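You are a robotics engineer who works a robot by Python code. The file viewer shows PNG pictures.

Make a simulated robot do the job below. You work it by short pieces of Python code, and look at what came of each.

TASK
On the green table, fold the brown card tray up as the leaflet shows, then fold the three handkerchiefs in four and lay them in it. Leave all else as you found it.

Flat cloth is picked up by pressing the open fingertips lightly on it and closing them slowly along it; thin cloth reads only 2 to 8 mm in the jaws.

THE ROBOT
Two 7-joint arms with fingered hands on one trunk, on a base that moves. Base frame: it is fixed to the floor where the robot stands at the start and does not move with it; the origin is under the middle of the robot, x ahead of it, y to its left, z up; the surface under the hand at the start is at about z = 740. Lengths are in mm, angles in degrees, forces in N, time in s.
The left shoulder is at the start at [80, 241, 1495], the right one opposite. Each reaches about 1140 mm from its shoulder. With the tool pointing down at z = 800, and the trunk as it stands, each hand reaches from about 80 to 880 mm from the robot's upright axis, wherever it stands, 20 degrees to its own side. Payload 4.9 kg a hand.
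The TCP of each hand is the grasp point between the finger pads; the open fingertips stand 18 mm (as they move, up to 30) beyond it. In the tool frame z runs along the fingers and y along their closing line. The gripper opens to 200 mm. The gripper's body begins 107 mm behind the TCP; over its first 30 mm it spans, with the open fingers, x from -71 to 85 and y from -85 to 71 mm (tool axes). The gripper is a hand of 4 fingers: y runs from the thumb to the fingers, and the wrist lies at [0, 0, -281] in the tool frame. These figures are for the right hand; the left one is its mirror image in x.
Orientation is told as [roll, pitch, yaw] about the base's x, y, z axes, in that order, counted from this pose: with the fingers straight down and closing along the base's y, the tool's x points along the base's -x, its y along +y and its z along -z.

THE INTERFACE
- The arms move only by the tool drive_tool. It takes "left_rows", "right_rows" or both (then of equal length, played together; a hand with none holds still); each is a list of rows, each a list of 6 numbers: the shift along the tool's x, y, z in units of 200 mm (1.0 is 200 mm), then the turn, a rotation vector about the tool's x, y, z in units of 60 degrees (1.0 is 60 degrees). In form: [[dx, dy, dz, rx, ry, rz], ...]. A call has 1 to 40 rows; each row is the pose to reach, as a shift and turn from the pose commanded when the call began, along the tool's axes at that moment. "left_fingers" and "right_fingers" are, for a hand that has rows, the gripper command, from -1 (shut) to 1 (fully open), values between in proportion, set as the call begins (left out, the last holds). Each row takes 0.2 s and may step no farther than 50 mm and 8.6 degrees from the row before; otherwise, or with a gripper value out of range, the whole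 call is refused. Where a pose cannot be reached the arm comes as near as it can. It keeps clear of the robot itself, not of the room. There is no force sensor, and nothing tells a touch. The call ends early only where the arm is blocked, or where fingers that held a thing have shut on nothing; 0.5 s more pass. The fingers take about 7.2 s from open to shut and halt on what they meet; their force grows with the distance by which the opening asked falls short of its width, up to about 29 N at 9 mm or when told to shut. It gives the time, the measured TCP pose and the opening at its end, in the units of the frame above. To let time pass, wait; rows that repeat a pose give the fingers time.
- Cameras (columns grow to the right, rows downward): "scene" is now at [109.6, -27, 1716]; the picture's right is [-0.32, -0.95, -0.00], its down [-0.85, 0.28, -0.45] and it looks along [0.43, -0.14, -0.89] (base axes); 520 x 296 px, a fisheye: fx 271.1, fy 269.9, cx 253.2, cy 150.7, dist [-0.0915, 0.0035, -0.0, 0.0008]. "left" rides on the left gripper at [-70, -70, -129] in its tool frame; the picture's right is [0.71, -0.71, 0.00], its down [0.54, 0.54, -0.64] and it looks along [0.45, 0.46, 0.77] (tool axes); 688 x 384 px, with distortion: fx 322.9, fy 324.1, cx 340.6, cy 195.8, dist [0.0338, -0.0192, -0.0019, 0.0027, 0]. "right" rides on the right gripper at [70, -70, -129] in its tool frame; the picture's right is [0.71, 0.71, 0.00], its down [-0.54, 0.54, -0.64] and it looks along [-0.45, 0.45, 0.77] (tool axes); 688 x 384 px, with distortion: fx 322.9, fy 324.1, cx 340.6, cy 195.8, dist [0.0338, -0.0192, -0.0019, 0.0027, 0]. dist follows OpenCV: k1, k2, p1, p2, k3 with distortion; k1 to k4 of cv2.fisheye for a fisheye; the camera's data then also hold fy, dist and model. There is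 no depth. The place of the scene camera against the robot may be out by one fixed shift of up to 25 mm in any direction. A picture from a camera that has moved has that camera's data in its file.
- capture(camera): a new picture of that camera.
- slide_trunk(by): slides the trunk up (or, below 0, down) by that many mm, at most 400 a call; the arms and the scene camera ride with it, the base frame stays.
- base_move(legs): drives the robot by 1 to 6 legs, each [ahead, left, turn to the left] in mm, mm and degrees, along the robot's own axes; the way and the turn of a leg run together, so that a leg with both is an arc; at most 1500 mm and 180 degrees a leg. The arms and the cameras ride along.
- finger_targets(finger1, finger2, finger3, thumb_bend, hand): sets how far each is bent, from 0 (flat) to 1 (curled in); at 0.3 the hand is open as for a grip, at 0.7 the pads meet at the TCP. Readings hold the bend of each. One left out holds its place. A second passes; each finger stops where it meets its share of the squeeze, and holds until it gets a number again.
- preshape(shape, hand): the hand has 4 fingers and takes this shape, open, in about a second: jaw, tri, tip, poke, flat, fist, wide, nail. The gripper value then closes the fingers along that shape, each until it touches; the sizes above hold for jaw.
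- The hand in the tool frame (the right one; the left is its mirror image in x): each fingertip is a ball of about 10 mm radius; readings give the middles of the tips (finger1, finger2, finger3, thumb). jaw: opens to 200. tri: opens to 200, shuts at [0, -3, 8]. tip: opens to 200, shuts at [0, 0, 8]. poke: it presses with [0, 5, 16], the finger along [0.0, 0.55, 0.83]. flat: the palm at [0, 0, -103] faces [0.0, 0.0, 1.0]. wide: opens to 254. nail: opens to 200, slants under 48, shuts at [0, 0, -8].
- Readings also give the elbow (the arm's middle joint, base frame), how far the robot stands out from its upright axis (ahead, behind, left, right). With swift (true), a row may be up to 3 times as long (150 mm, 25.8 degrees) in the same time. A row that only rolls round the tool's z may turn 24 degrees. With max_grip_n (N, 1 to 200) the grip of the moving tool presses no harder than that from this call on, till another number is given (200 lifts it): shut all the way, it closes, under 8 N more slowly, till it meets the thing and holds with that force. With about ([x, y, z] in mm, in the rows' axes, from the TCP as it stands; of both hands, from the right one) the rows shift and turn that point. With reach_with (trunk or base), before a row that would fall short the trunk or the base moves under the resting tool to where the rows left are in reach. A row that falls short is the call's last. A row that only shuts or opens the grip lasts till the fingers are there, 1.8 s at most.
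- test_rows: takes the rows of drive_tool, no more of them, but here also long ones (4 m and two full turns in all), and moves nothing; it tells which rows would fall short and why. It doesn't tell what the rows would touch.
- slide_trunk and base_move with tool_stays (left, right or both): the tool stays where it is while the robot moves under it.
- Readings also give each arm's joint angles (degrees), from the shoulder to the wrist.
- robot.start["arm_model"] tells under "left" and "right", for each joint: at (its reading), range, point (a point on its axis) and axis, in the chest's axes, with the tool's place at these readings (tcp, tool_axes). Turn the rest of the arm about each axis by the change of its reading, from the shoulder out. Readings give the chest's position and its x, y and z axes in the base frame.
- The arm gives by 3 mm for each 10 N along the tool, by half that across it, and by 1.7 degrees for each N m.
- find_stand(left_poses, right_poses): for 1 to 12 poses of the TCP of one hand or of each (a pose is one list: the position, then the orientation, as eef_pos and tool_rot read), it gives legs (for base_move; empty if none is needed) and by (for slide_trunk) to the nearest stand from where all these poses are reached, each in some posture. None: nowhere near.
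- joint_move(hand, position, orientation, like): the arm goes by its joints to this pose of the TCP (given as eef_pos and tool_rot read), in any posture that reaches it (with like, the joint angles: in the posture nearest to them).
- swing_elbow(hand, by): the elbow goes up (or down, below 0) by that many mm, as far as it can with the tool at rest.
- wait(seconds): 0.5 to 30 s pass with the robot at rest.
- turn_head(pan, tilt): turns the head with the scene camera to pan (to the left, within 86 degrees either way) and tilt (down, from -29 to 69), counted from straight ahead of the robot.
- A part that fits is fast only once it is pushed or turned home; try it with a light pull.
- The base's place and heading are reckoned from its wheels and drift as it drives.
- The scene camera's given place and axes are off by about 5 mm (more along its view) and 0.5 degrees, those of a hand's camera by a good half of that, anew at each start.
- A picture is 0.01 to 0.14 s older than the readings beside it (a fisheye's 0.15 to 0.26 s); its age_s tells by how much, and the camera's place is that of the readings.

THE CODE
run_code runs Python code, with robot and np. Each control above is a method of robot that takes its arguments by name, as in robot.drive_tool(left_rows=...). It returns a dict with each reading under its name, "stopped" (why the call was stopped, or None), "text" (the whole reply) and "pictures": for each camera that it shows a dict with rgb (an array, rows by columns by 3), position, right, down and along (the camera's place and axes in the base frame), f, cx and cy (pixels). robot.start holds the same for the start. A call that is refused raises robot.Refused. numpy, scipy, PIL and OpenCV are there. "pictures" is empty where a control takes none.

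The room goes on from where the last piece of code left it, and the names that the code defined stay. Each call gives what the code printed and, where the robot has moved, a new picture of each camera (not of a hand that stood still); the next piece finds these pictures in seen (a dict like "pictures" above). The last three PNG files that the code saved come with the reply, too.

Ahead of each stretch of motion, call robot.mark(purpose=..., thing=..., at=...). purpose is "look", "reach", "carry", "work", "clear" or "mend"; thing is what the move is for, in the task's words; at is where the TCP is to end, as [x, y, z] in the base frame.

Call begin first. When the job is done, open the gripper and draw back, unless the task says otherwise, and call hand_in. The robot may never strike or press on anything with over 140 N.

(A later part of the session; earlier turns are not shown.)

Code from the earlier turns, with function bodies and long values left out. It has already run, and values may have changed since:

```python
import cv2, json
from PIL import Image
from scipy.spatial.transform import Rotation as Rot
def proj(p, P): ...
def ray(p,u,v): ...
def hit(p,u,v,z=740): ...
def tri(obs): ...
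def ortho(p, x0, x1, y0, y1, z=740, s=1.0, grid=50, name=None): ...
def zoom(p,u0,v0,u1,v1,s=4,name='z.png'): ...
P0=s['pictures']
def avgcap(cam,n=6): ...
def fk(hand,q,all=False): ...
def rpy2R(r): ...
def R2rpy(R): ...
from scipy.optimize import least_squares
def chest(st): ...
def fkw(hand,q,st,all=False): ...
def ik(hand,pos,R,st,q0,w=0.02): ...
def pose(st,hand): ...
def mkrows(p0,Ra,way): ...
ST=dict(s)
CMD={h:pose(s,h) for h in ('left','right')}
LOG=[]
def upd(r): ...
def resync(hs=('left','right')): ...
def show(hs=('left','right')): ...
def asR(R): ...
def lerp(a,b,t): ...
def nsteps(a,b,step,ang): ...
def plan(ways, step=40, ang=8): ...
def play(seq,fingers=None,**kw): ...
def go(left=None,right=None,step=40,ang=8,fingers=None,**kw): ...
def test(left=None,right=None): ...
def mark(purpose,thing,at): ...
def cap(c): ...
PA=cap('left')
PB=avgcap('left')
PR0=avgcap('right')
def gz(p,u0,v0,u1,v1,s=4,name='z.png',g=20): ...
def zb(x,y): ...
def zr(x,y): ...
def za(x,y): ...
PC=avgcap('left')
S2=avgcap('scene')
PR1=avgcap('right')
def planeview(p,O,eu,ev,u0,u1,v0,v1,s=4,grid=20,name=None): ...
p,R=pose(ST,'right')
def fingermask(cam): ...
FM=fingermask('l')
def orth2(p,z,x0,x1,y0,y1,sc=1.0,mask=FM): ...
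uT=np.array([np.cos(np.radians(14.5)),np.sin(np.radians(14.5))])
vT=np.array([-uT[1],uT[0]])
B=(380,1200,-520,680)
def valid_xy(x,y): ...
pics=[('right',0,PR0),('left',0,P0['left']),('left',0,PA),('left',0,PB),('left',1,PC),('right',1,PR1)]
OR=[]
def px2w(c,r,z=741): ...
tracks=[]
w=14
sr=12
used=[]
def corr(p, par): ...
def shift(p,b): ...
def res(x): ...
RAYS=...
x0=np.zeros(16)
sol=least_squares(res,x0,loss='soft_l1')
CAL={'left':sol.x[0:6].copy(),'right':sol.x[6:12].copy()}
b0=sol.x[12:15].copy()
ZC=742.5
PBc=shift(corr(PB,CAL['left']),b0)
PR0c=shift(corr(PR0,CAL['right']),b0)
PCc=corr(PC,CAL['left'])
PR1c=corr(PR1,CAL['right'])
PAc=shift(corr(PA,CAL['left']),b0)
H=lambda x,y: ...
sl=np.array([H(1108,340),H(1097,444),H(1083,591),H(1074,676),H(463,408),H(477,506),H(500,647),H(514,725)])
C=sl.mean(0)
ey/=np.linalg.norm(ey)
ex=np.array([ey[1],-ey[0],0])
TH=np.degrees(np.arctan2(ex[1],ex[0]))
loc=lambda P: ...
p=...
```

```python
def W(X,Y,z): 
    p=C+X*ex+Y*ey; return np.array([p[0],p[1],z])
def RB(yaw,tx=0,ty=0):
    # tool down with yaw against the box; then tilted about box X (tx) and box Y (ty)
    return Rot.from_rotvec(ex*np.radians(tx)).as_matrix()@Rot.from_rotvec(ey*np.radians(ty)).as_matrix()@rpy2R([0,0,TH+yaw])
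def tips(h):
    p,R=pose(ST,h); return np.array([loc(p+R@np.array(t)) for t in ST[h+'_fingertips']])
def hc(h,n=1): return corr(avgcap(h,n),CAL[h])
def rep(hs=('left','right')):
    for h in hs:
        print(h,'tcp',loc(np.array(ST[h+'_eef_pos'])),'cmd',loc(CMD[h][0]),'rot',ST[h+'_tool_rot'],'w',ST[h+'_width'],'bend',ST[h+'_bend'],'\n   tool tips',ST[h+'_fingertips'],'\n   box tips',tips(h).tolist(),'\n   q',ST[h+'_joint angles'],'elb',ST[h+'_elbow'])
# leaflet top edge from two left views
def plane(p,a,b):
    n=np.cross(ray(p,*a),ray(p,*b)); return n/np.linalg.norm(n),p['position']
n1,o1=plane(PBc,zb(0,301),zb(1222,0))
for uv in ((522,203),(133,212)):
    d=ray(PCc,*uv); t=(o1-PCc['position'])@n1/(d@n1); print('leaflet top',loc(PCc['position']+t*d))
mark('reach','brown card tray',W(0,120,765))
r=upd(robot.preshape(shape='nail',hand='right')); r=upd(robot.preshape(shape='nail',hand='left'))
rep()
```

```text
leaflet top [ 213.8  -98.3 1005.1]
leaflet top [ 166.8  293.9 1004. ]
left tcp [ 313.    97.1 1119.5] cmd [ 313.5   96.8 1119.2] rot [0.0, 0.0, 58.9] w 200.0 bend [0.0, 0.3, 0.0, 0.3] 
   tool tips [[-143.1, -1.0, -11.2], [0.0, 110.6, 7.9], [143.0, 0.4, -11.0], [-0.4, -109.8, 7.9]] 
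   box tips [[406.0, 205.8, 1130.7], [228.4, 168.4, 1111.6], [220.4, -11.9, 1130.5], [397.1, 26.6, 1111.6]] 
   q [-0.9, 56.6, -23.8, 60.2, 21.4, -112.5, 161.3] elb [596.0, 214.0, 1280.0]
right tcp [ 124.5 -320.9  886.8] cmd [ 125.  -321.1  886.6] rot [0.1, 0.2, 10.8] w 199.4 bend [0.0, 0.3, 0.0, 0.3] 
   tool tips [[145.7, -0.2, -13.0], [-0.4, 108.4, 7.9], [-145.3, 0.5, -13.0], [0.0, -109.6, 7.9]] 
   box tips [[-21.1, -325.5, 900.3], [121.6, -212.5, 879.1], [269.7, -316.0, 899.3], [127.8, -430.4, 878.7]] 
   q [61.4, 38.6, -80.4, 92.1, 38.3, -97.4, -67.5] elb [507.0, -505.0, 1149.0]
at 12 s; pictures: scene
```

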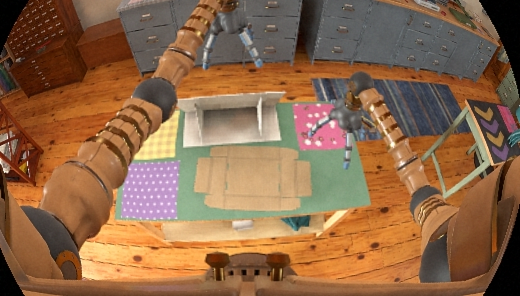

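```python
def mkrows(p0,Ra,way):
    out=[];prev=np.zeros(3)
    for p,R in way:
        rv=Rot.from_matrix(Ra.T@R).as_rotvec(); n=np.linalg.norm(rv)
        if n>1e-6:
            alt=rv*(n-2*np.pi)/n
            if np.linalg.norm(alt-prev)<np.linalg.norm(rv-prev): rv=alt
        prev=rv
        out.append(list(map(float,np.r_[Ra.T@(p-p0)/200,np.degrees(rv)/60])))
    return out
def gv(w): return w/100-1
L=[(W(60,110,1120),RB(-40)),(W(0,120,980),RB(-180)),(W(0,120,783),RB(-180))]
Rr=[(W(20,-260,860),RB(-45)),(W(-120,-140,810),RB(-90)),(W(-120,-85,785),RB(-90))]
seq=plan({'left':L,'right':Rr},40,8.4); print(len(seq['left']))
t=robot.test_rows(left_rows=mkrows(*CMD['left'],seq['left']),right_rows=mkrows(*CMD['right'],seq['right']))['text']; print(t)
if t.startswith('every row'):
    mark('reach','brown card tray',W(0,120,783))
    play(seq,{'left':gv(170),'right':gv(44)}); rep()
```

```text
33
every row is in reach
left fingertips at the last pose, as now bent (base frame): [[538.0, 95.0, 794.0], [697.0, 8.0, 775.0], [821.0, 140.0, 794.0], [662.0, 226.0, 775.0]]
right fingertips at the last pose, as now bent (base frame): [[570.0, 40.0, 799.0], [700.0, -87.0, 778.0], [615.0, -248.0, 799.0], [484.0, -121.0, 778.0]]
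left tcp [  0.  121.2 783.5] cmd [  0. 120. 783.] rot [-0.1, -0.1, -170.9] w 170.6 bend [0.0, 0.36, 0.0, 0.36] 
   tool tips [[-146.2, -0.3, -13.4], [0.2, 95.3, 7.6], [146.5, 0.2, -12.7], [-0.3, -94.8, 8.1]] 
   box tips [[-146.1, 121.3, 797.2], [0.3, 25.9, 775.7], [146.6, 121.0, 795.9], [-0.3, 216.0, 775.6]] 
   q [36.6, 63.2, -123.9, 95.6, 56.1, -63.3, -16.1] elb [493.0, 425.0, 1273.0]
right tcp [-120.4  -83.5  785. ] cmd [-120.  -85.  785.] rot [0.0, -0.2, -80.8] w 43.4 bend [0.0, 0.66, 0.0, 0.56] 
   tool tips [[145.7, -0.2, -13.0], [0.2, 32.0, -8.2], [-145.3, 0.5, -13.0], [0.1, -31.8, -8.1]] 
   box tips [[-121.0, 62.2, 797.5], [-88.4, -83.2, 793.2], [-119.5, -228.8, 798.5], [-152.2, -83.5, 793.1]] 
   q [83.4, 24.8, -129.2, 110.4, 18.7, -94.0, 51.5] elb [375.0, -458.0, 1078.0]
at 20 s; pictures: scene, right, left
```

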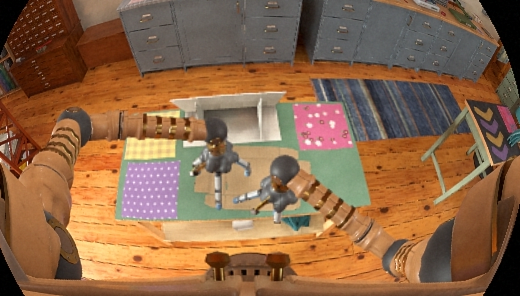

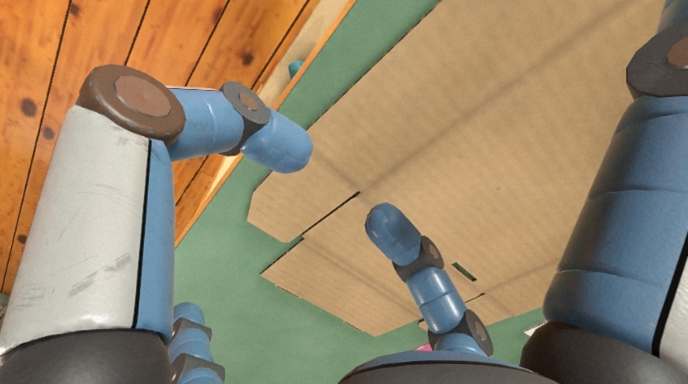

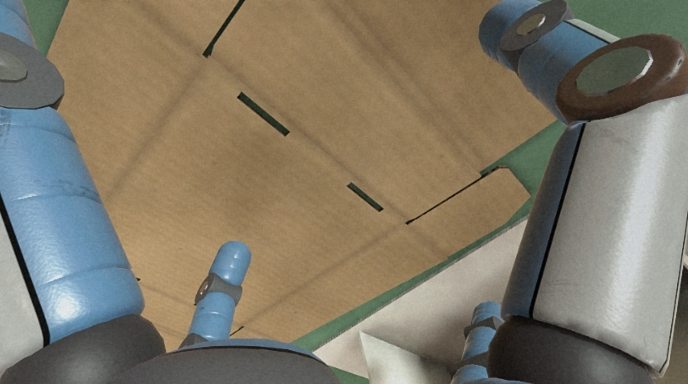

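```python
PR2=avgcap('right'); PL2=avgcap('left')
p,R=pose(ST,'right')
planeview(corr(PR2,CAL['right']),p,R[:,1],R[:,2],-100,70,-90,30,8,10,'z1.png')
a=planeview(corr(PR2,CAL['right']),C,-ey,-ex,-20,260,-20,180,3,20)
b=planeview(corr(PL2,CAL['left']),C,-ey,-ex,-240,40,-160,40,3,20)
Image.fromarray(np.hstack([a,b])).save('z2.png')
gz(PR2,220,70,450,290,5,'z3.png')
```

```text
at 20 s; pictures: z1.png, z2.png, z3.png
```

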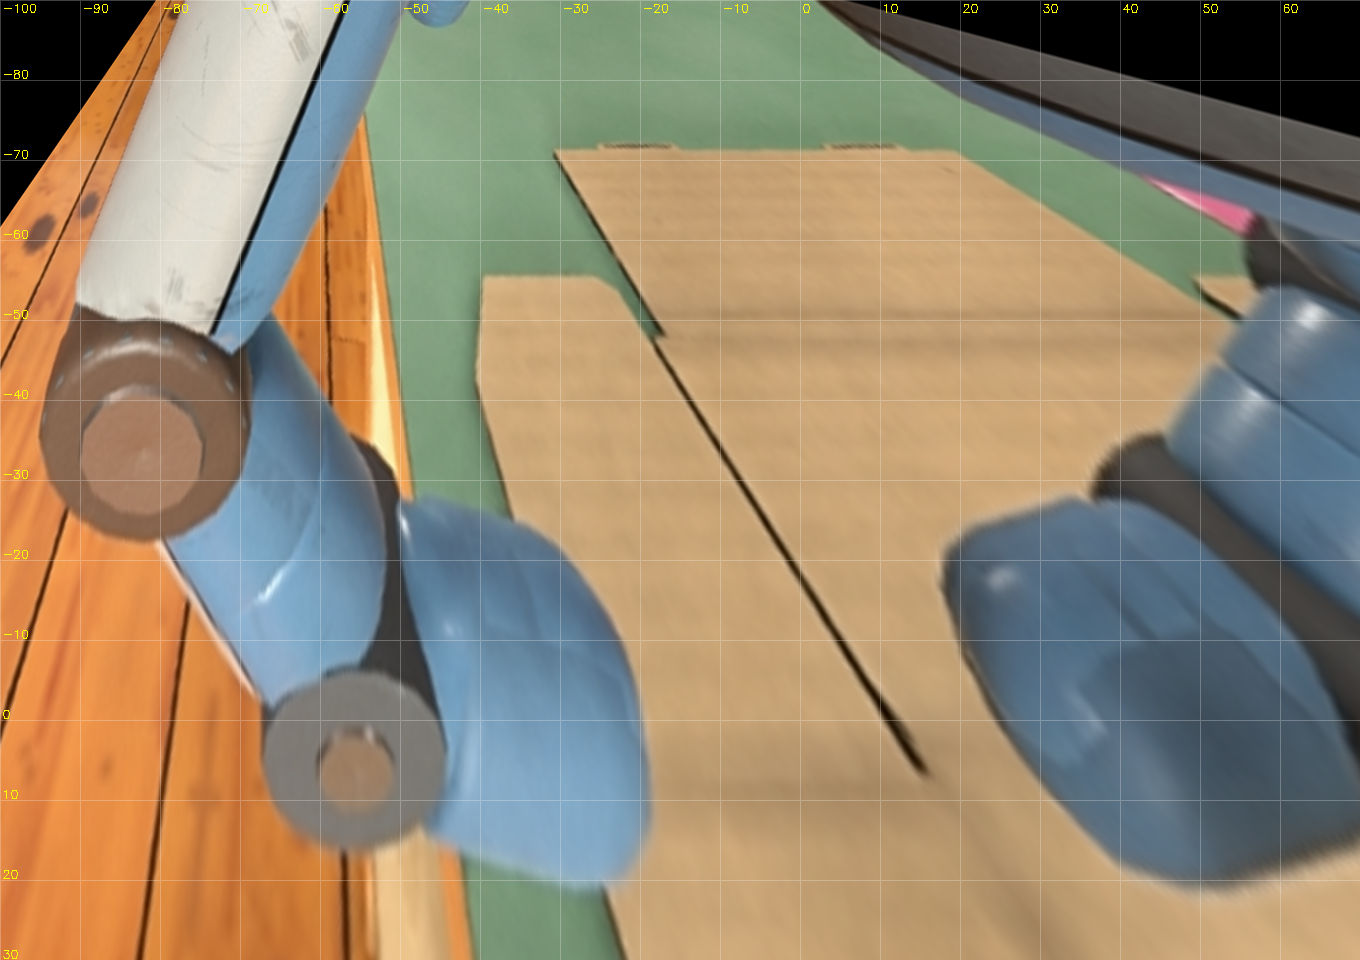

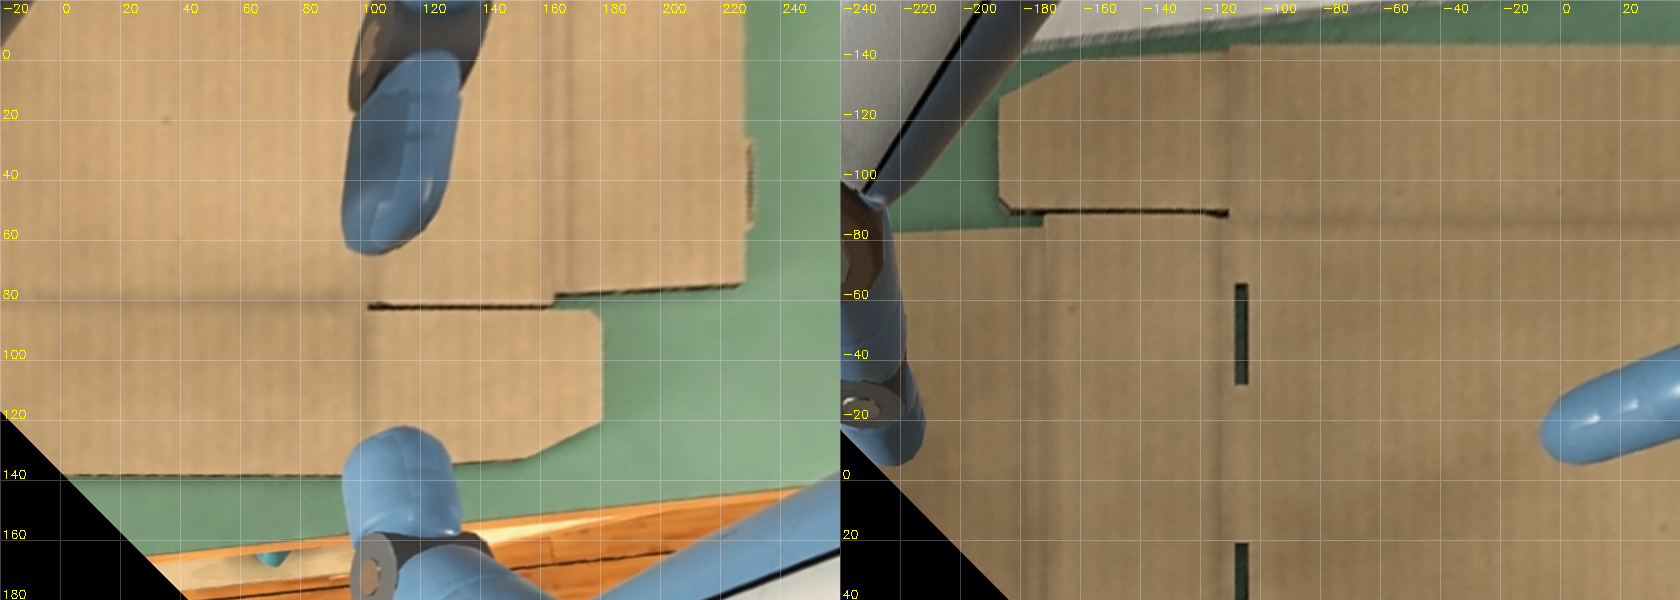

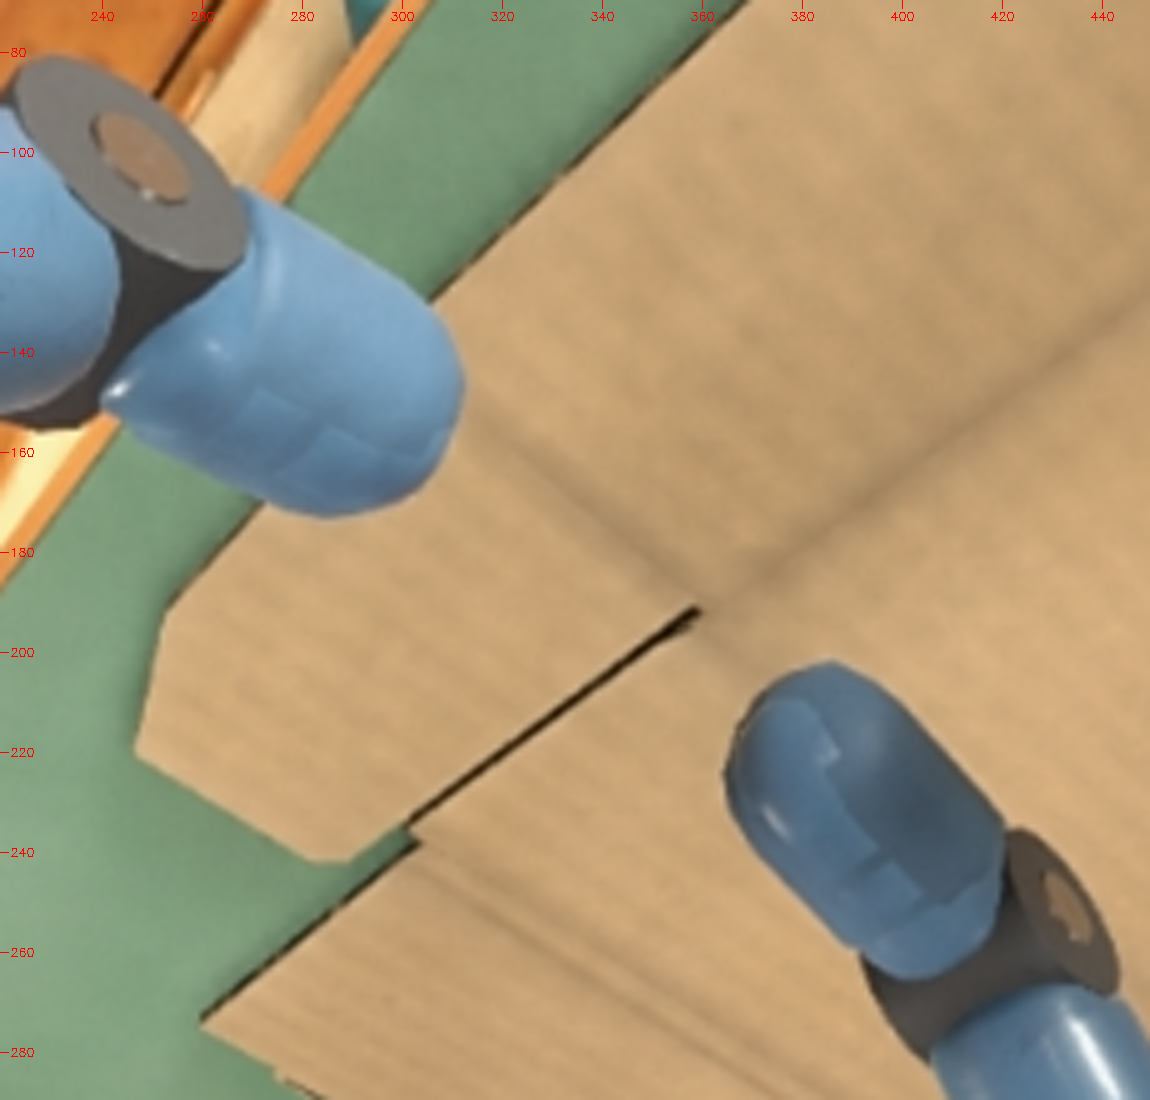

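```python
def pv_pt(p,X,Y):  # pixel of box point as read off a plane view made with picture p
    return proj(p,C+X*ex+Y*ey)
# model-based matching: template = plane view from PB, matched in the close pictures
pics2=pics+[('right',1,PR2),('left',1,PL2)]
def cpic(j,cal=None,b=None):
    c,e,p=pics2[j]; q=corr(p,(cal or CAL)[c]); return shift(q,b0 if b is None else b) if e==0 else q
def patch(q,X,Y,h,sc=2):
    return cv2.cvtColor(planeview(q,C+X*ex+Y*ey,-ey,-ex,-h,h,-h,h,sc,0),cv2.COLOR_RGB2GRAY).astype(np.float32)
def match(qa,qb,X,Y,h=12,sr=10,sc=2):
    T=patch(qa,X,Y,h,sc); Wd=cv2.GaussianBlur(patch(qb,X,Y,h+sr,sc),(0,0),1.5)
    N=cv2.matchTemplate(Wd,T,cv2.TM_CCOEFF_NORMED); _,mx,_,(a,b)=cv2.minMaxLoc(N)
    if a in(0,N.shape[1]-1) or b in (0,N.shape[0]-1): return 0,X,Y
    da=.5*(N[b,a-1]-N[b,a+1])/(N[b,a-1]-2*mx+N[b,a+1]); db=.5*(N[b-1,a]-N[b+1,a])/(N[b-1,a]-2*mx+N[b+1,a])
    return mx,X-((b+db)/sc-sr),Y-((a+da)/sc-sr)
tr2=list(tracks)
cand={6:[(-84,-106),(-75,-229),(-121,-183),(-82,-167),(-133,-158),(26,-102),(60,-102),(-87,-181),(75,-229)],
      7:[(60,102),(26,102),(-26,102),(-60,102),(84,106),(-84,106),(82,167),(87,181),(121,183)]}
for j,L_ in cand.items():
    for X,Y in L_:
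        mx,X2,Y2=match(cpic(3),cpic(j),X,Y); uv=pv_pt(cpic(j),X2,Y2)
        print(j,X,Y,round(mx,2),round(X2-X,1),round(Y2-Y,1),uv.round())
        if mx>0.8: tr2.append((None,{3:pv_pt(cpic(3),X,Y),j:uv}))
def BA(trs,PI,x0):
    RY=[{j:np.stack([PI[j][2][k] for k in('right','down','along')])@ray(PI[j][2],*uv) for j,uv in tr.items()} for X,tr in trs]
    def res(x):
        cal={'left':x[0:6],'right':x[6:12]}; b=x[12:15]; z=x[15]
        Ps=[shift(corr(p,cal[c]),b) if e==0 else corr(p,cal[c]) for c,e,p in PI]
        out=[]
        for (X,tr),rs in zip(trs,RY):
            H=[]
            for j,a in rs.items():
                q=Ps[j]; d=a[0]*q['right']+a[1]*q['down']+a[2]*q['along']; H.append((q['position']+d*(z-q['position'][2])/d[2])[:2])
            H=np.array(H); out.append((H-H.mean(0)).ravel()/(0.7 if X is not None else 0.35))
        return np.r_[np.concatenate(out),x[0:3]/.3,x[3:6]/2.5,x[6:9]/.3,x[9:12]/2.5,b/[6,6,.5],(z-742)/5]
    so=least_squares(res,x0,loss='soft_l1'); np.set_printoptions(suppress=True,linewidth=200)
    print(so.x.round(2),np.sqrt(np.mean(so.fun**2))); print(np.sqrt(np.diag(np.linalg.inv(so.jac.T@so.jac))).round(2)); return so
so=BA(tr2,pics2,sol.x)
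```

```text
6 -84 -106 0.92 1.1 3.1 [359. 191.]
6 -75 -229 0.82 3.3 1.0 [262. 276.]
6 -121 -183 0.94 2.6 1.6 [248. 222.]
6 -82 -167 0.83 2.2 2.7 [303. 237.]
6 -133 -158 0.93 2.4 2.0 [255. 194.]
6 26 -102 0.63 7.8 2.9 [457. 266.]
6 60 -102 0.98 0.4 2.8 [474. 280.]
6 -87 -181 0.87 3.2 1.5 [286. 243.]
6 75 -229 0.88 3.4 1.7 [376. 337.]
7 60 102 0.97 5.7 4.3 [381. 210.]
7 26 102 0.98 5.4 4.0 [348. 183.]
7 -26 102 0.95 5.6 4.0 [288. 134.]
7 -60 102 0.97 5.5 3.9 [239.  95.]
7 84 106 0.97 5.1 4.1 [406. 224.]
7 -84 106 0.92 5.7 3.7 [203.  57.]
7 82 167 0.94 5.6 4.3 [480. 176.]
7 87 181 0.91 6.0 3.8 [503. 168.]
7 121 183 0 0 0 [521. 194.]
[  0.18   0.29   0.03   1.85   1.25  -1.41  -0.17   0.02  -0.     1.62  -0.2    5.09   1.76  -0.87   0.03 743.46] 0.4210746371288389
[0.04 0.03 0.04 0.29 1.4  1.67 0.09 0.11 0.08 0.71 1.44 1.87 0.23 0.44 0.04 2.16]
at 20 s; pictures: none, as the robot has not moved
```

```python
CAL={'left':so.x[0:6].copy(),'right':so.x[6:12].copy()}; b0=so.x[12:15].copy(); ZC=so.x[15]
PBc=cpic(3); PCc=cpic(4); PR1c=cpic(5); PAc=cpic(2); PL0c=cpic(1); PR0c=cpic(0)
H=lambda x,y: hit(PBc,*zb(x,y),ZC)
sl=np.array([H(1108,340),H(1097,444),H(1083,591),H(1074,676),H(463,408),H(477,506),H(500,647),H(514,725)])
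Cold=C.copy()
C=sl.mean(0); ey=(sl[4:].mean(0)-sl[:4].mean(0)); ey/=np.linalg.norm(ey); ex=np.array([ey[1],-ey[0],0])
TH=np.degrees(np.arctan2(ex[1],ex[0])); print(C,TH,C-Cold)
a=planeview(cpic(6),C,-ey,-ex,-20,260,-20,180,3,20)
b=planeview(cpic(7),C,-ey,-ex,-240,40,-160,40,3,20)
Image.fromarray(np.hstack([a,b])).save('z2.png')
mark('work','brown card tray',W(0,120,757))
go(left=[(W(0,120,765),RB(-180),12),(W(0,120,757),RB(-180),4)]); rep(['left'])
```

```text
[701.55839795   1.06256421 743.46152827] 9.008404582416096 [2.71804474 3.01307886 0.96152827]
left tcp [  0.3 119.8 760.8] cmd [ -0. 120. 757.] rot [0.2, -0.1, -170.9] w 170.1 bend [0.0, 0.36, 0.0, 0.36] 
   tool tips [[-146.2, -0.3, -13.4], [0.3, 93.8, 7.6], [146.5, 0.2, -12.7], [-0.3, -94.8, 8.1]] 
   box tips [[-145.9, 119.9, 774.5], [0.7, 25.9, 753.5], [146.8, 119.8, 773.2], [-0.2, 214.5, 752.4]] 
   q [35.7, 61.9, -124.6, 92.0, 56.1, -60.8, -17.4] elb [493.0, 417.0, 1263.0]
at 21 s; pictures: scene, left, z2.png
```

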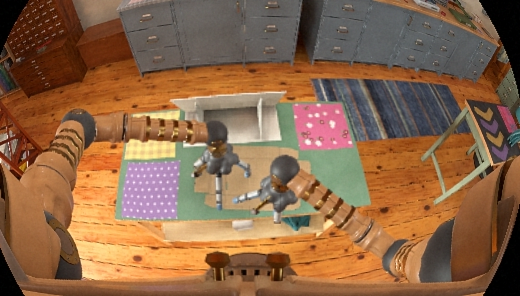

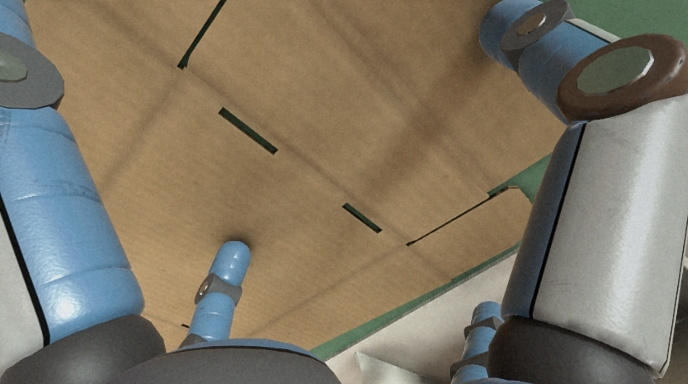

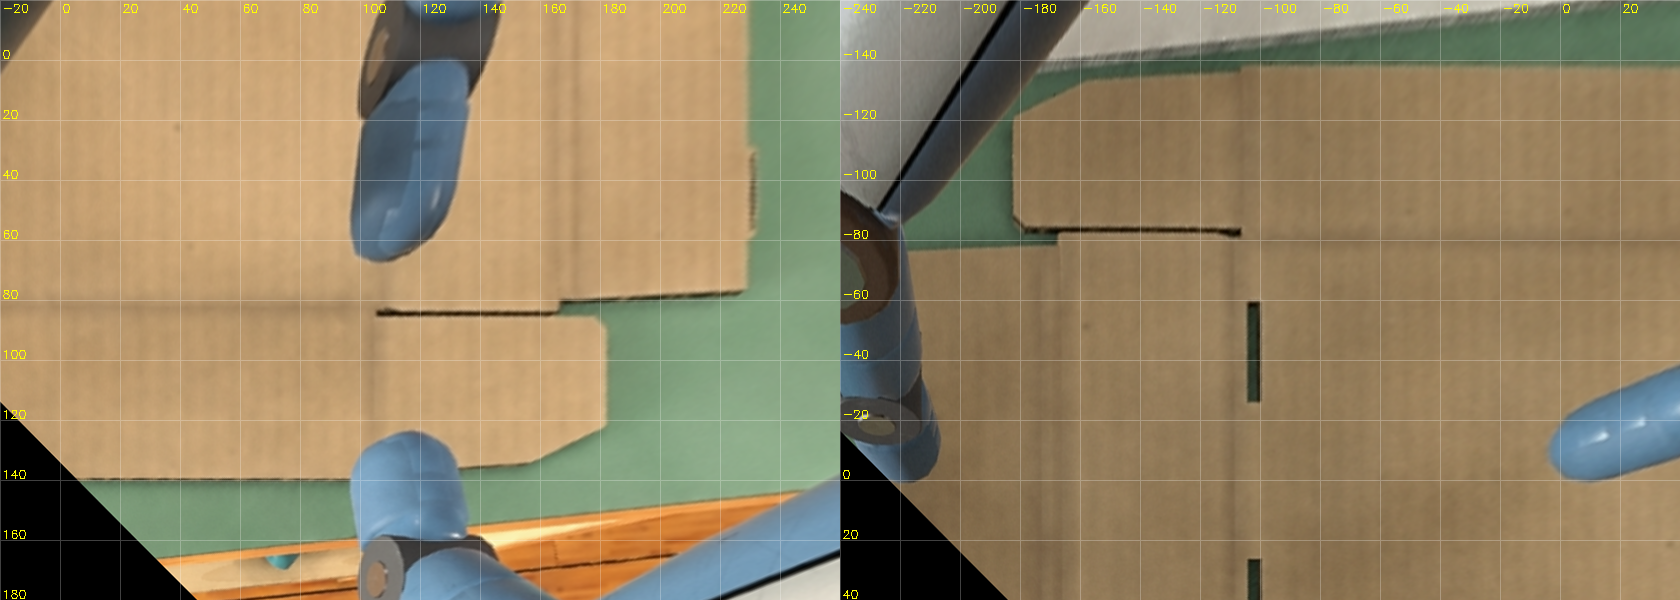

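```python
NT=np.array([0,-22,3.]); NF=np.array([0,22,3.])
def at(pt,R,X,Y,z): return W(X,Y,z)-R@pt
Rn=RB(-90,0,-5)
go(left=[(W(0,120,755.5),RB(-180))],right=[(at(NT,Rn,-146,-85,760),Rn,30)]) if False else None
mark('reach','brown card tray, near long wall',at(NT,Rn,-146,-85,739))
go(left=[(W(0,120,755.5),RB(-180)),(None,None)],right=[(at(NT,Rn,-146,-85,750),Rn,20),(at(NT,Rn,-146,-85,739),Rn,4)]); rep()
PR3=hc('right',3); gz(PR3,220,70,450,290,5,'z3.png')
```

```text
OFF left 4.9 time: 22.6
left_eef_pos: [683.3, 119.3, 760.4]
left_tool_rot: [0.2, -0.1, -170.8]
left_width: 169.0
left_shape: nail
left_bend: [0.0, 0.36, 0.0, 0.36]
left_fingertips: [[-146.2, -0.3, -13.4], [0.3, 93.8, 7.6], [146.5, 0.2, -12.7], [-0.3, -94.8, 8.1]]
left_joint angles: [35.6, 61.9, -124.6, 91.9, 56.
left tcp [  0.5 119.6 760.4] cmd [ -0.  120.  755.5] rot [0.2, -0.1, -170.8] w 169.0 bend [0.0, 0.36, 0.0, 0.36] 
   tool tips [[-146.2, -0.3, -13.4], [0.3, 93.8, 7.6], [146.5, 0.2, -12.7], [-0.3, -94.8, 8.1]] 
   box tips [[-145.7, 119.5, 774.1], [1.1, 25.8, 753.1], [147.0, 120.0, 772.8], [-0.2, 214.4, 752.0]] 
   q [35.6, 61.9, -124.6, 91.9, 56.1, -60.8, -17.5] elb [493.0, 417.0, 1263.0]
right tcp [-124.7  -83.7  744.6] cmd [-124.3  -85.   743.9] rot [5.1, -0.3, -80.9] w 43.4 bend [0.0, 0.66, 0.0, 0.56] 
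   tool tips [[145.7, -0.2, -13.0], [0.2, 32.0, -8.2], [-145.3, 0.5, -13.0], [0.1, -31.8, -8.1]] 
   box tips [[-126.3, 62.1, 756.8], [-93.6, -83.4, 755.6], [-125.1, -228.9, 758.4], [-157.1, -83.6, 749.8]] 
   q [83.5, 26.7, -134.8, 107.0, 14.1, -84.8, 55.7] elb [375.0, -469.0, 1082.0]
at 23 s; pictures: scene, right, z3.png
```

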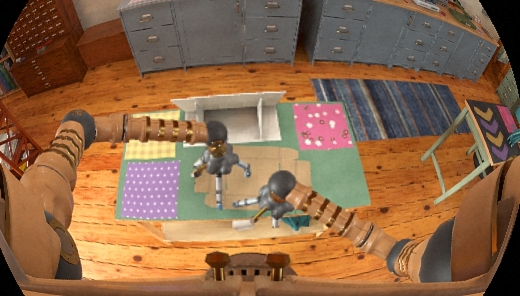

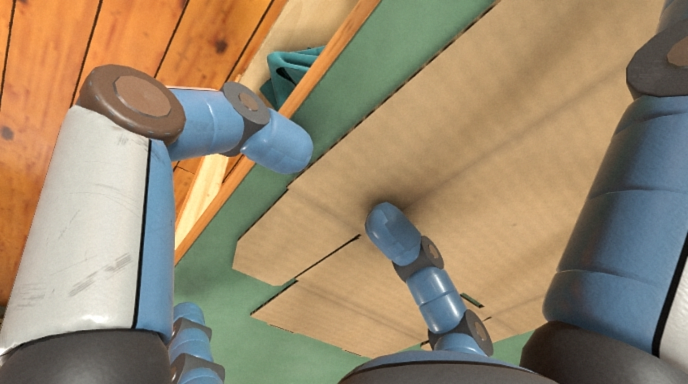

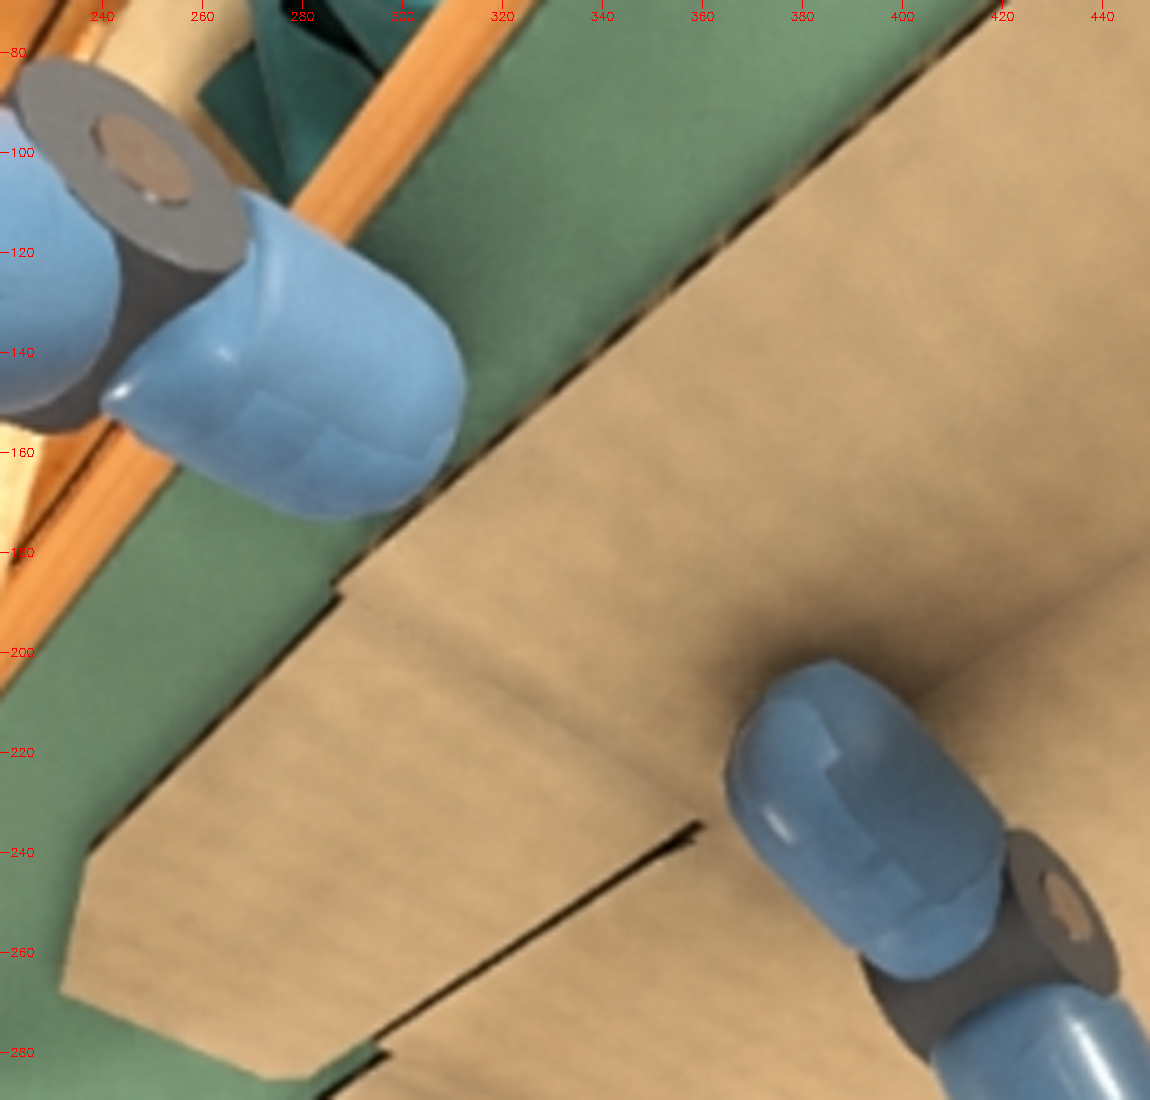

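```python
mark('work','brown card tray, near long wall',at(NT,Rn,-135,-85,737.5))
go(right=[(at(NT,Rn,-143,-85,737.5),Rn,3),(at(NT,Rn,-135,-85,737.5),Rn,2)]); rep(['right'])
PR4=hc('right',3); gz(PR4,220,70,450,290,5,'z3.png')
planeview(PR4,C,-ey,-ex,-20,260,-20,180,4,20,'z2.png')
```

```text
right tcp [-114.8  -83.4  744.3] cmd [-113.3  -85.   742.4] rot [4.9, -0.2, -80.8] w 46.3 bend [0.0, 0.66, 0.0, 0.56] 
   tool tips [[145.7, -0.2, -13.0], [0.2, 32.0, -8.2], [-145.3, 0.5, -13.0], [0.2, -32.4, -8.3]] 
   box tips [[-116.6, 62.3, 756.7], [-83.7, -83.1, 755.2], [-115.0, -228.7, 757.8], [-147.8, -83.3, 749.8]] 
   q [83.5, 25.4, -132.9, 105.9, 14.2, -85.2, 53.5] elb [373.0, -461.0, 1078.0]
at 24 s; pictures: scene, right, z3.png, z2.png
```

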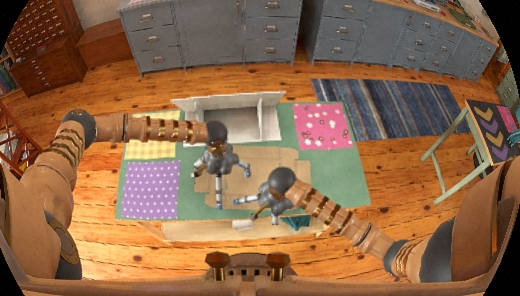

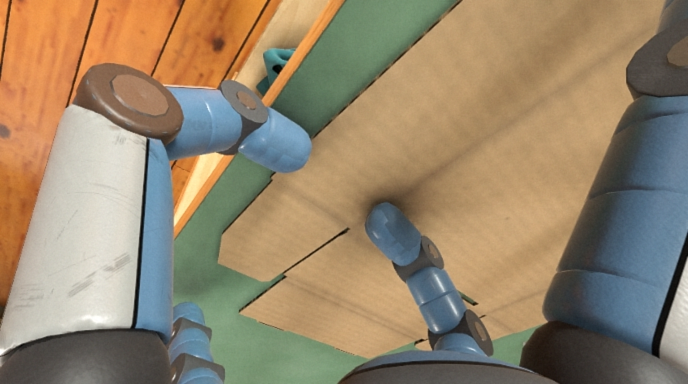

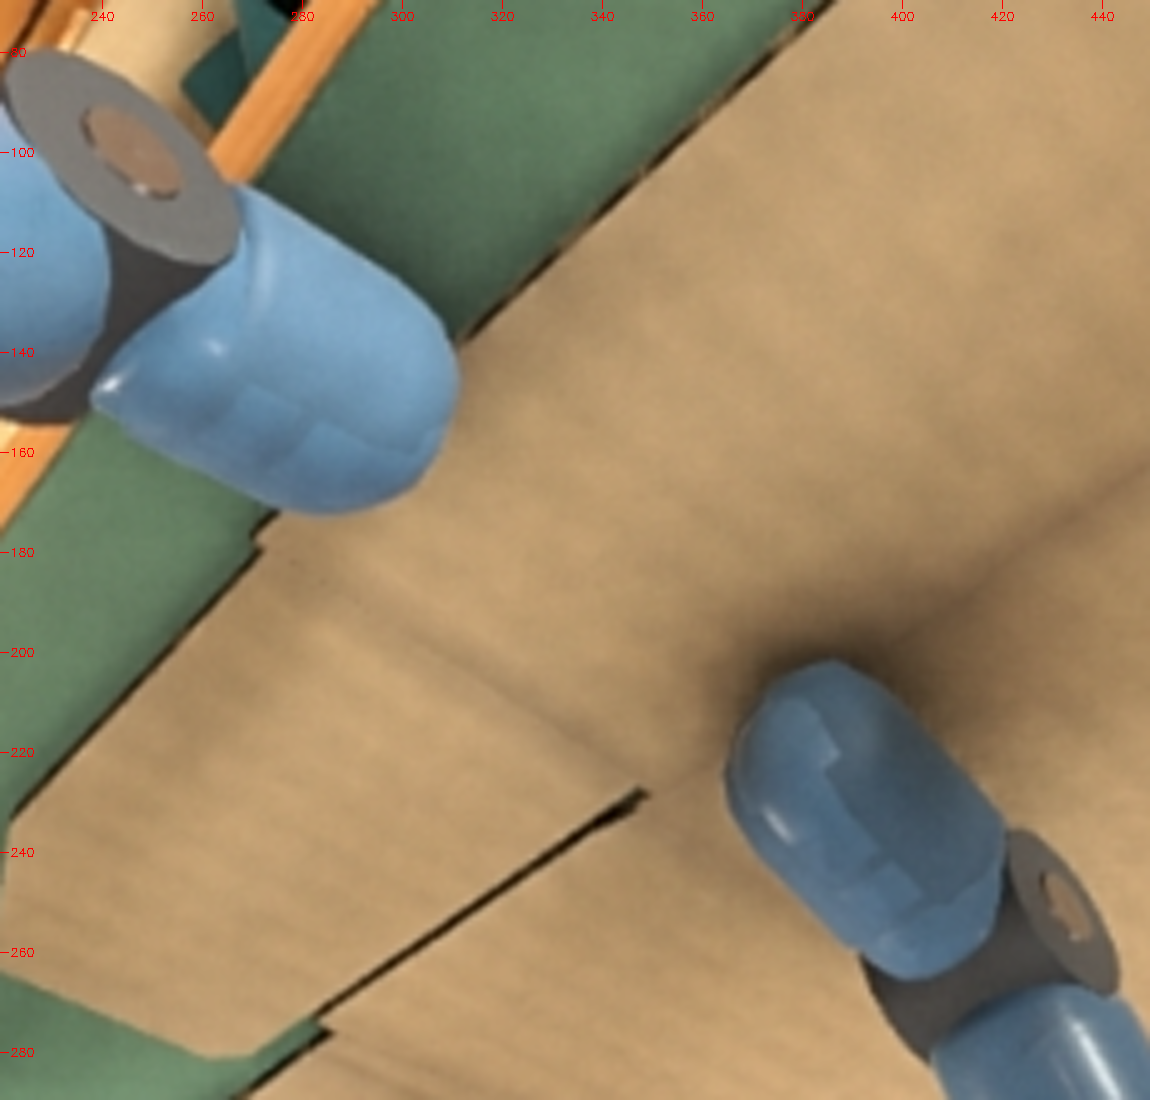

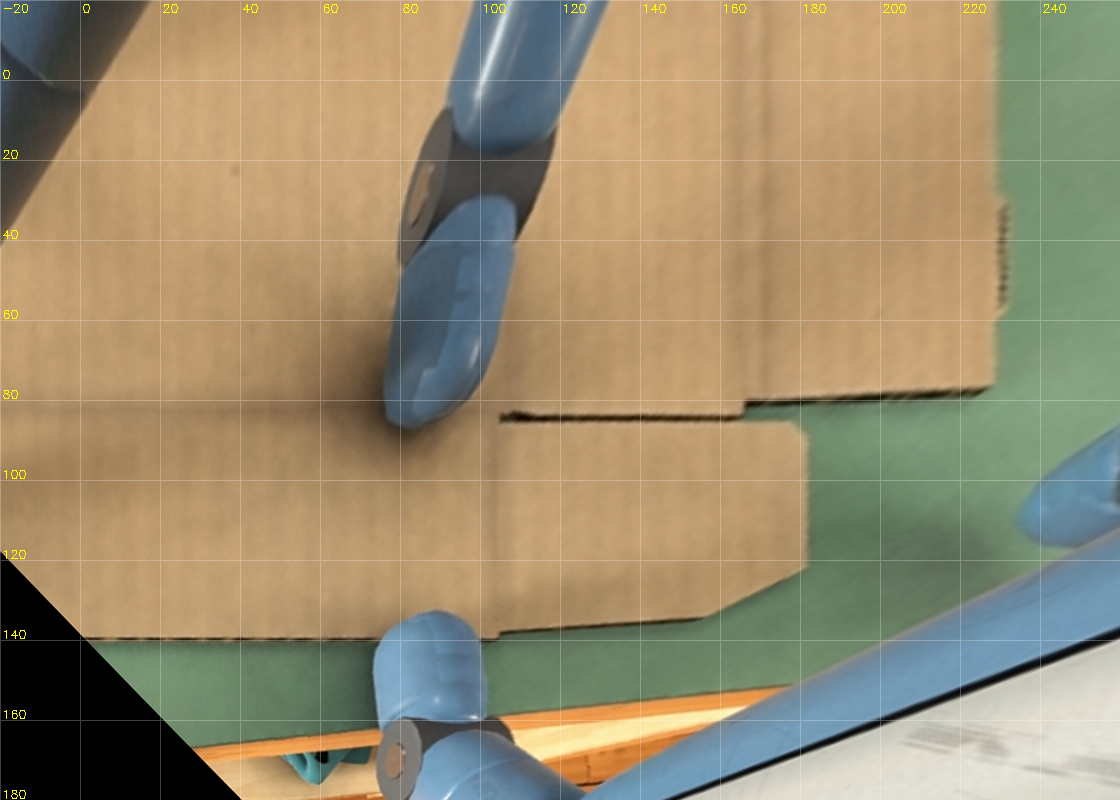

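```python
def arcpt(sgn,th,r,h0=82.,z0=741.):   # point on a flap's arc; sgn=-1 near, +1 far
    t=np.radians(th); return sgn*(h0+r*np.cos(t)), z0+r*np.sin(t)
way=[(at(NT,Rn,-131,-85,737.5),Rn,2)]
for th in (2,6,11,16,21):
    X,z=arcpt(-1,th,49.5); way.append((at(NT,Rn,X,-85,z-1.5),Rn,6))
mark('work','brown card tray, near long wall',way[-1][0])
go(right=way); rep(['right'])
PR5=hc('right',3); gz(PR5,220,70,450,290,5,'z3.png')
```

```text
right tcp [-107.3  -84.2  763. ] cmd [-106.6  -85.   762.1] rot [5.2, -0.2, -80.9] w 43.0 bend [0.0, 0.66, 0.0, 0.56] 
   tool tips [[145.7, -0.2, -13.0], [0.2, 32.0, -8.2], [-145.3, 0.5, -13.0], [0.0, -32.0, -8.1]] 
   box tips [[-108.9, 61.5, 775.4], [-76.1, -83.9, 774.1], [-107.7, -229.5, 776.5], [-139.9, -84.2, 768.2]] 
   q [83.0, 25.5, -131.2, 108.0, 14.5, -87.5, 53.1] elb [376.0, -461.0, 1079.0]
at 26 s; pictures: scene, right, left, z3.png
```

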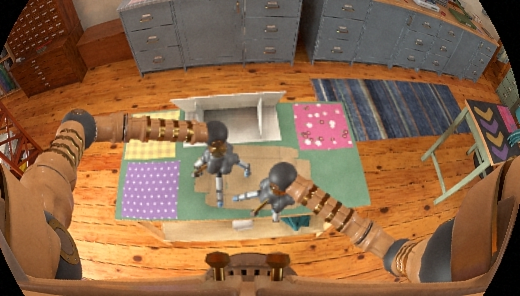

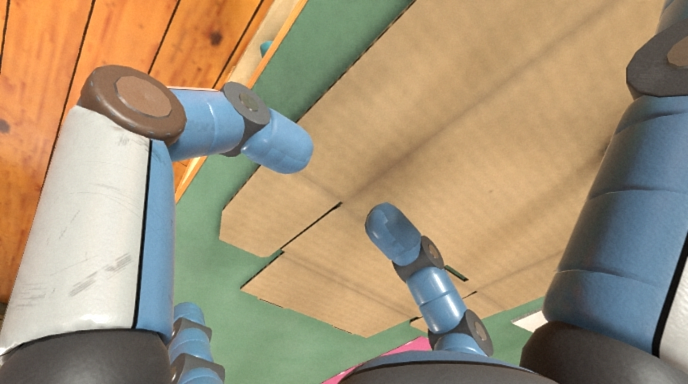

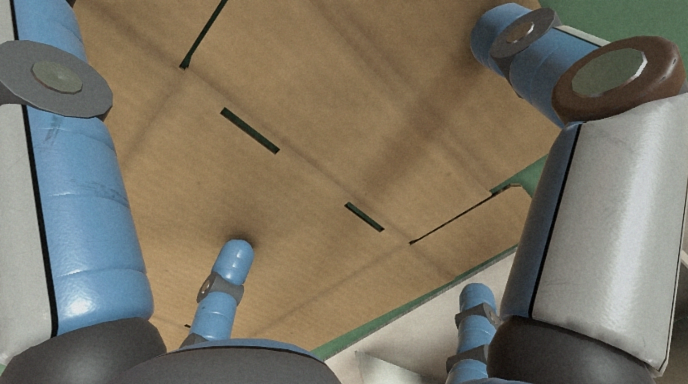

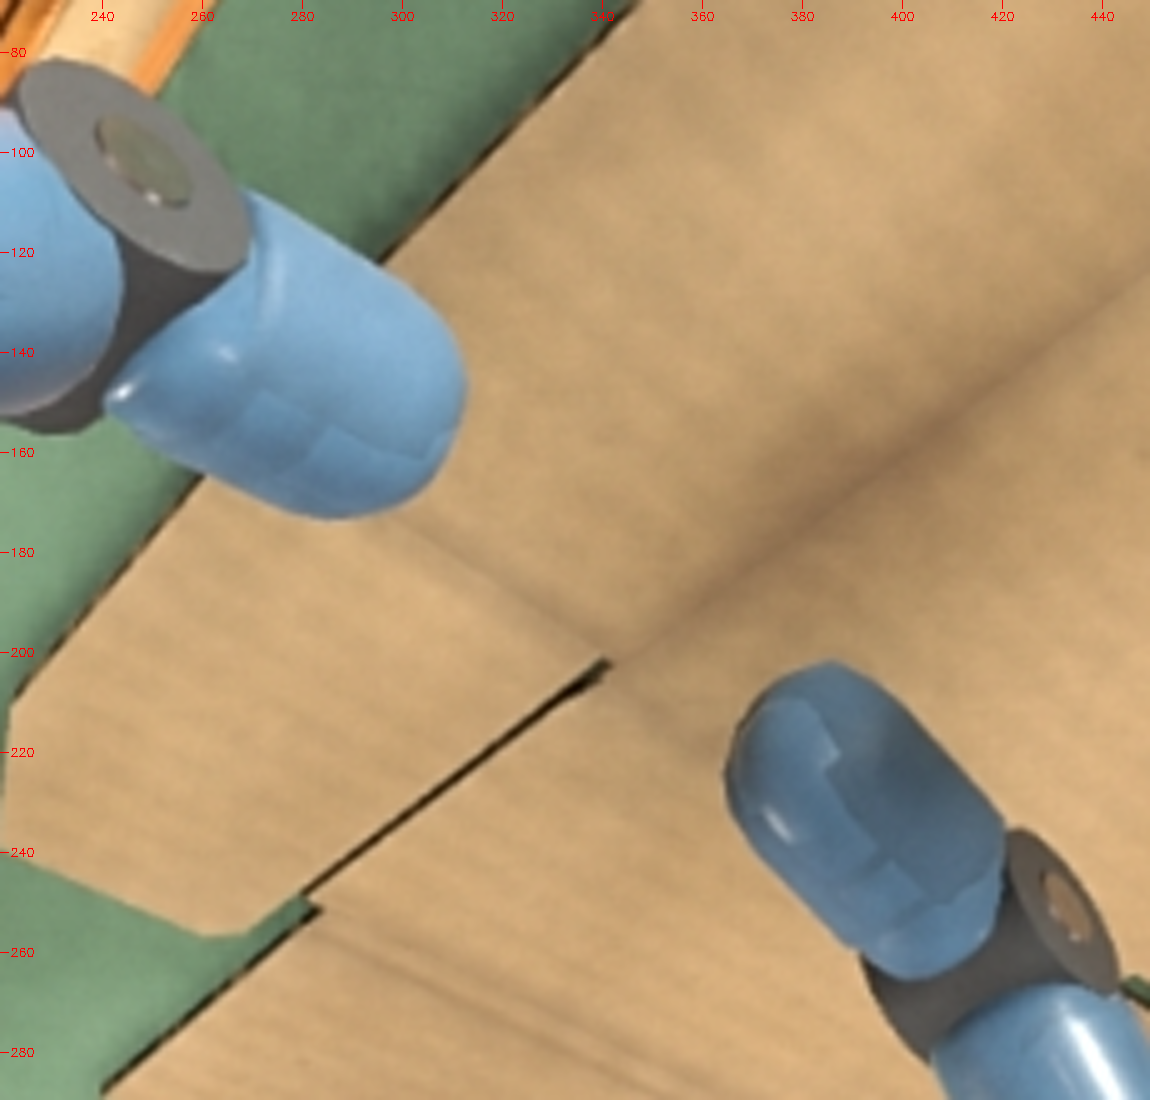

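```python
print(LOG[-1]); rep()
a=planeview(PR5,C,-ey,-ex,-20,260,-20,180,3,20)
b=planeview(hc('left'),C,-ey,-ex,-240,40,-160,40,3,20)
Image.fromarray(np.hstack([a,b])).save('z2.png')
```

```text
time: 26.2
left_eef_pos: [684.2, 118.5, 761.2]
left_tool_rot: [0.1, 0.0, -170.8]
left_width: 165.4
left_shape: nail
left_bend: [0.11, 0.37, 0.13, 0.37]
left_fingertips: [[-135.9, 0.3, -3.4], [0.8, 92.6, 8.3], [135.3, 0.0, -4.5], [0.2, -90.9, 9.2]]
left_joint angles: [35.5, 61.9, -124.5, 91.9, 56.1, -61.0, -17.3]
left_elbow: [494.0, 416.0, 1263.0]
right_eef_pos: [608.8, -98.9, 763.0]
right_tool_rot: [5.2, -0.2, -80.9]
right_width: 43.0
right_shape: nail
right_bend: [0.0, 0.66, 0.0, 0.56]
right_fingertips: [[145.7, -0.2, -13.0], [0.2, 32.0, -8.2], [-145.3, 0.5, -13.0], [0.0, -32.0, -8.1]]
right_joint angles: [83.0, 25.5, -131.2, 108.0, 14.5, -87.5, 53.1]
right_elbow: [376.0, -461.0, 1079.0]
right joints allow a turn about the tool's z of: [130.0, -290.0]
trunk travel left (down, up): [-512.0, 328.0]
robot x, y, heading: [173.6, -91.4, 10.8]
stands out: [690.0, 300.0, 520.0, 490.0]
chest position: [175.1, -88.7, 1494.1]
chest axes: [[0.9823, 0.1875, -0.0026], [-0.1875, 0.9823, 0.0001], [0.0025, 0.0004, 1.0]]
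head pan, tilt: [0.0, 59.9]
left tcp [  1.2 118.7 761.2] cmd [ -0.  120.  755.5] rot [0.1, 0.0, -170.8] w 165.4 bend [0.11, 0.37, 0.13, 0.37] 
   tool tips [[-135.9, 0.3, -3.4], [0.8, 92.6, 8.3], [135.3, 0.0, -4.5], [0.2, -90.9, 9.2]] 
   box tips [[-134.7, 118.0, 764.6], [2.4, 26.1, 753.1], [136.5, 119.2, 765.7], [1.1, 209.6, 751.8]] 
   q [35.5, 61.9, -124.5, 91.9, 56.1, -61.0, -17.3] elb [494.0, 416.0, 1263.0]
right tcp [-107.3  -84.2  763. ] cmd [-106.6  -85.   762.1] rot [5.2, -0.2, -80.9] w 43.0 bend [0.0, 0.66, 0.0, 0.56] 
   tool tips [[145.7, -0.2, -13.0], [0.2, 32.0, -8.2], [-145.3, 0.5, -13.0], [0.0, -32.0, -8.1]] 
   box tips [[-108.9, 61.5, 775.4], [-76.1, -83.9, 774.1], [-107.7, -229.5, 776.5], [-139.9, -84.2, 768.2]] 
   q [83.0, 25.5, -131.2, 108.0, 14.5, -87.5, 53.1] elb [376.0, -461.0, 1079.0]
at 26 s; pictures: z2.png
```

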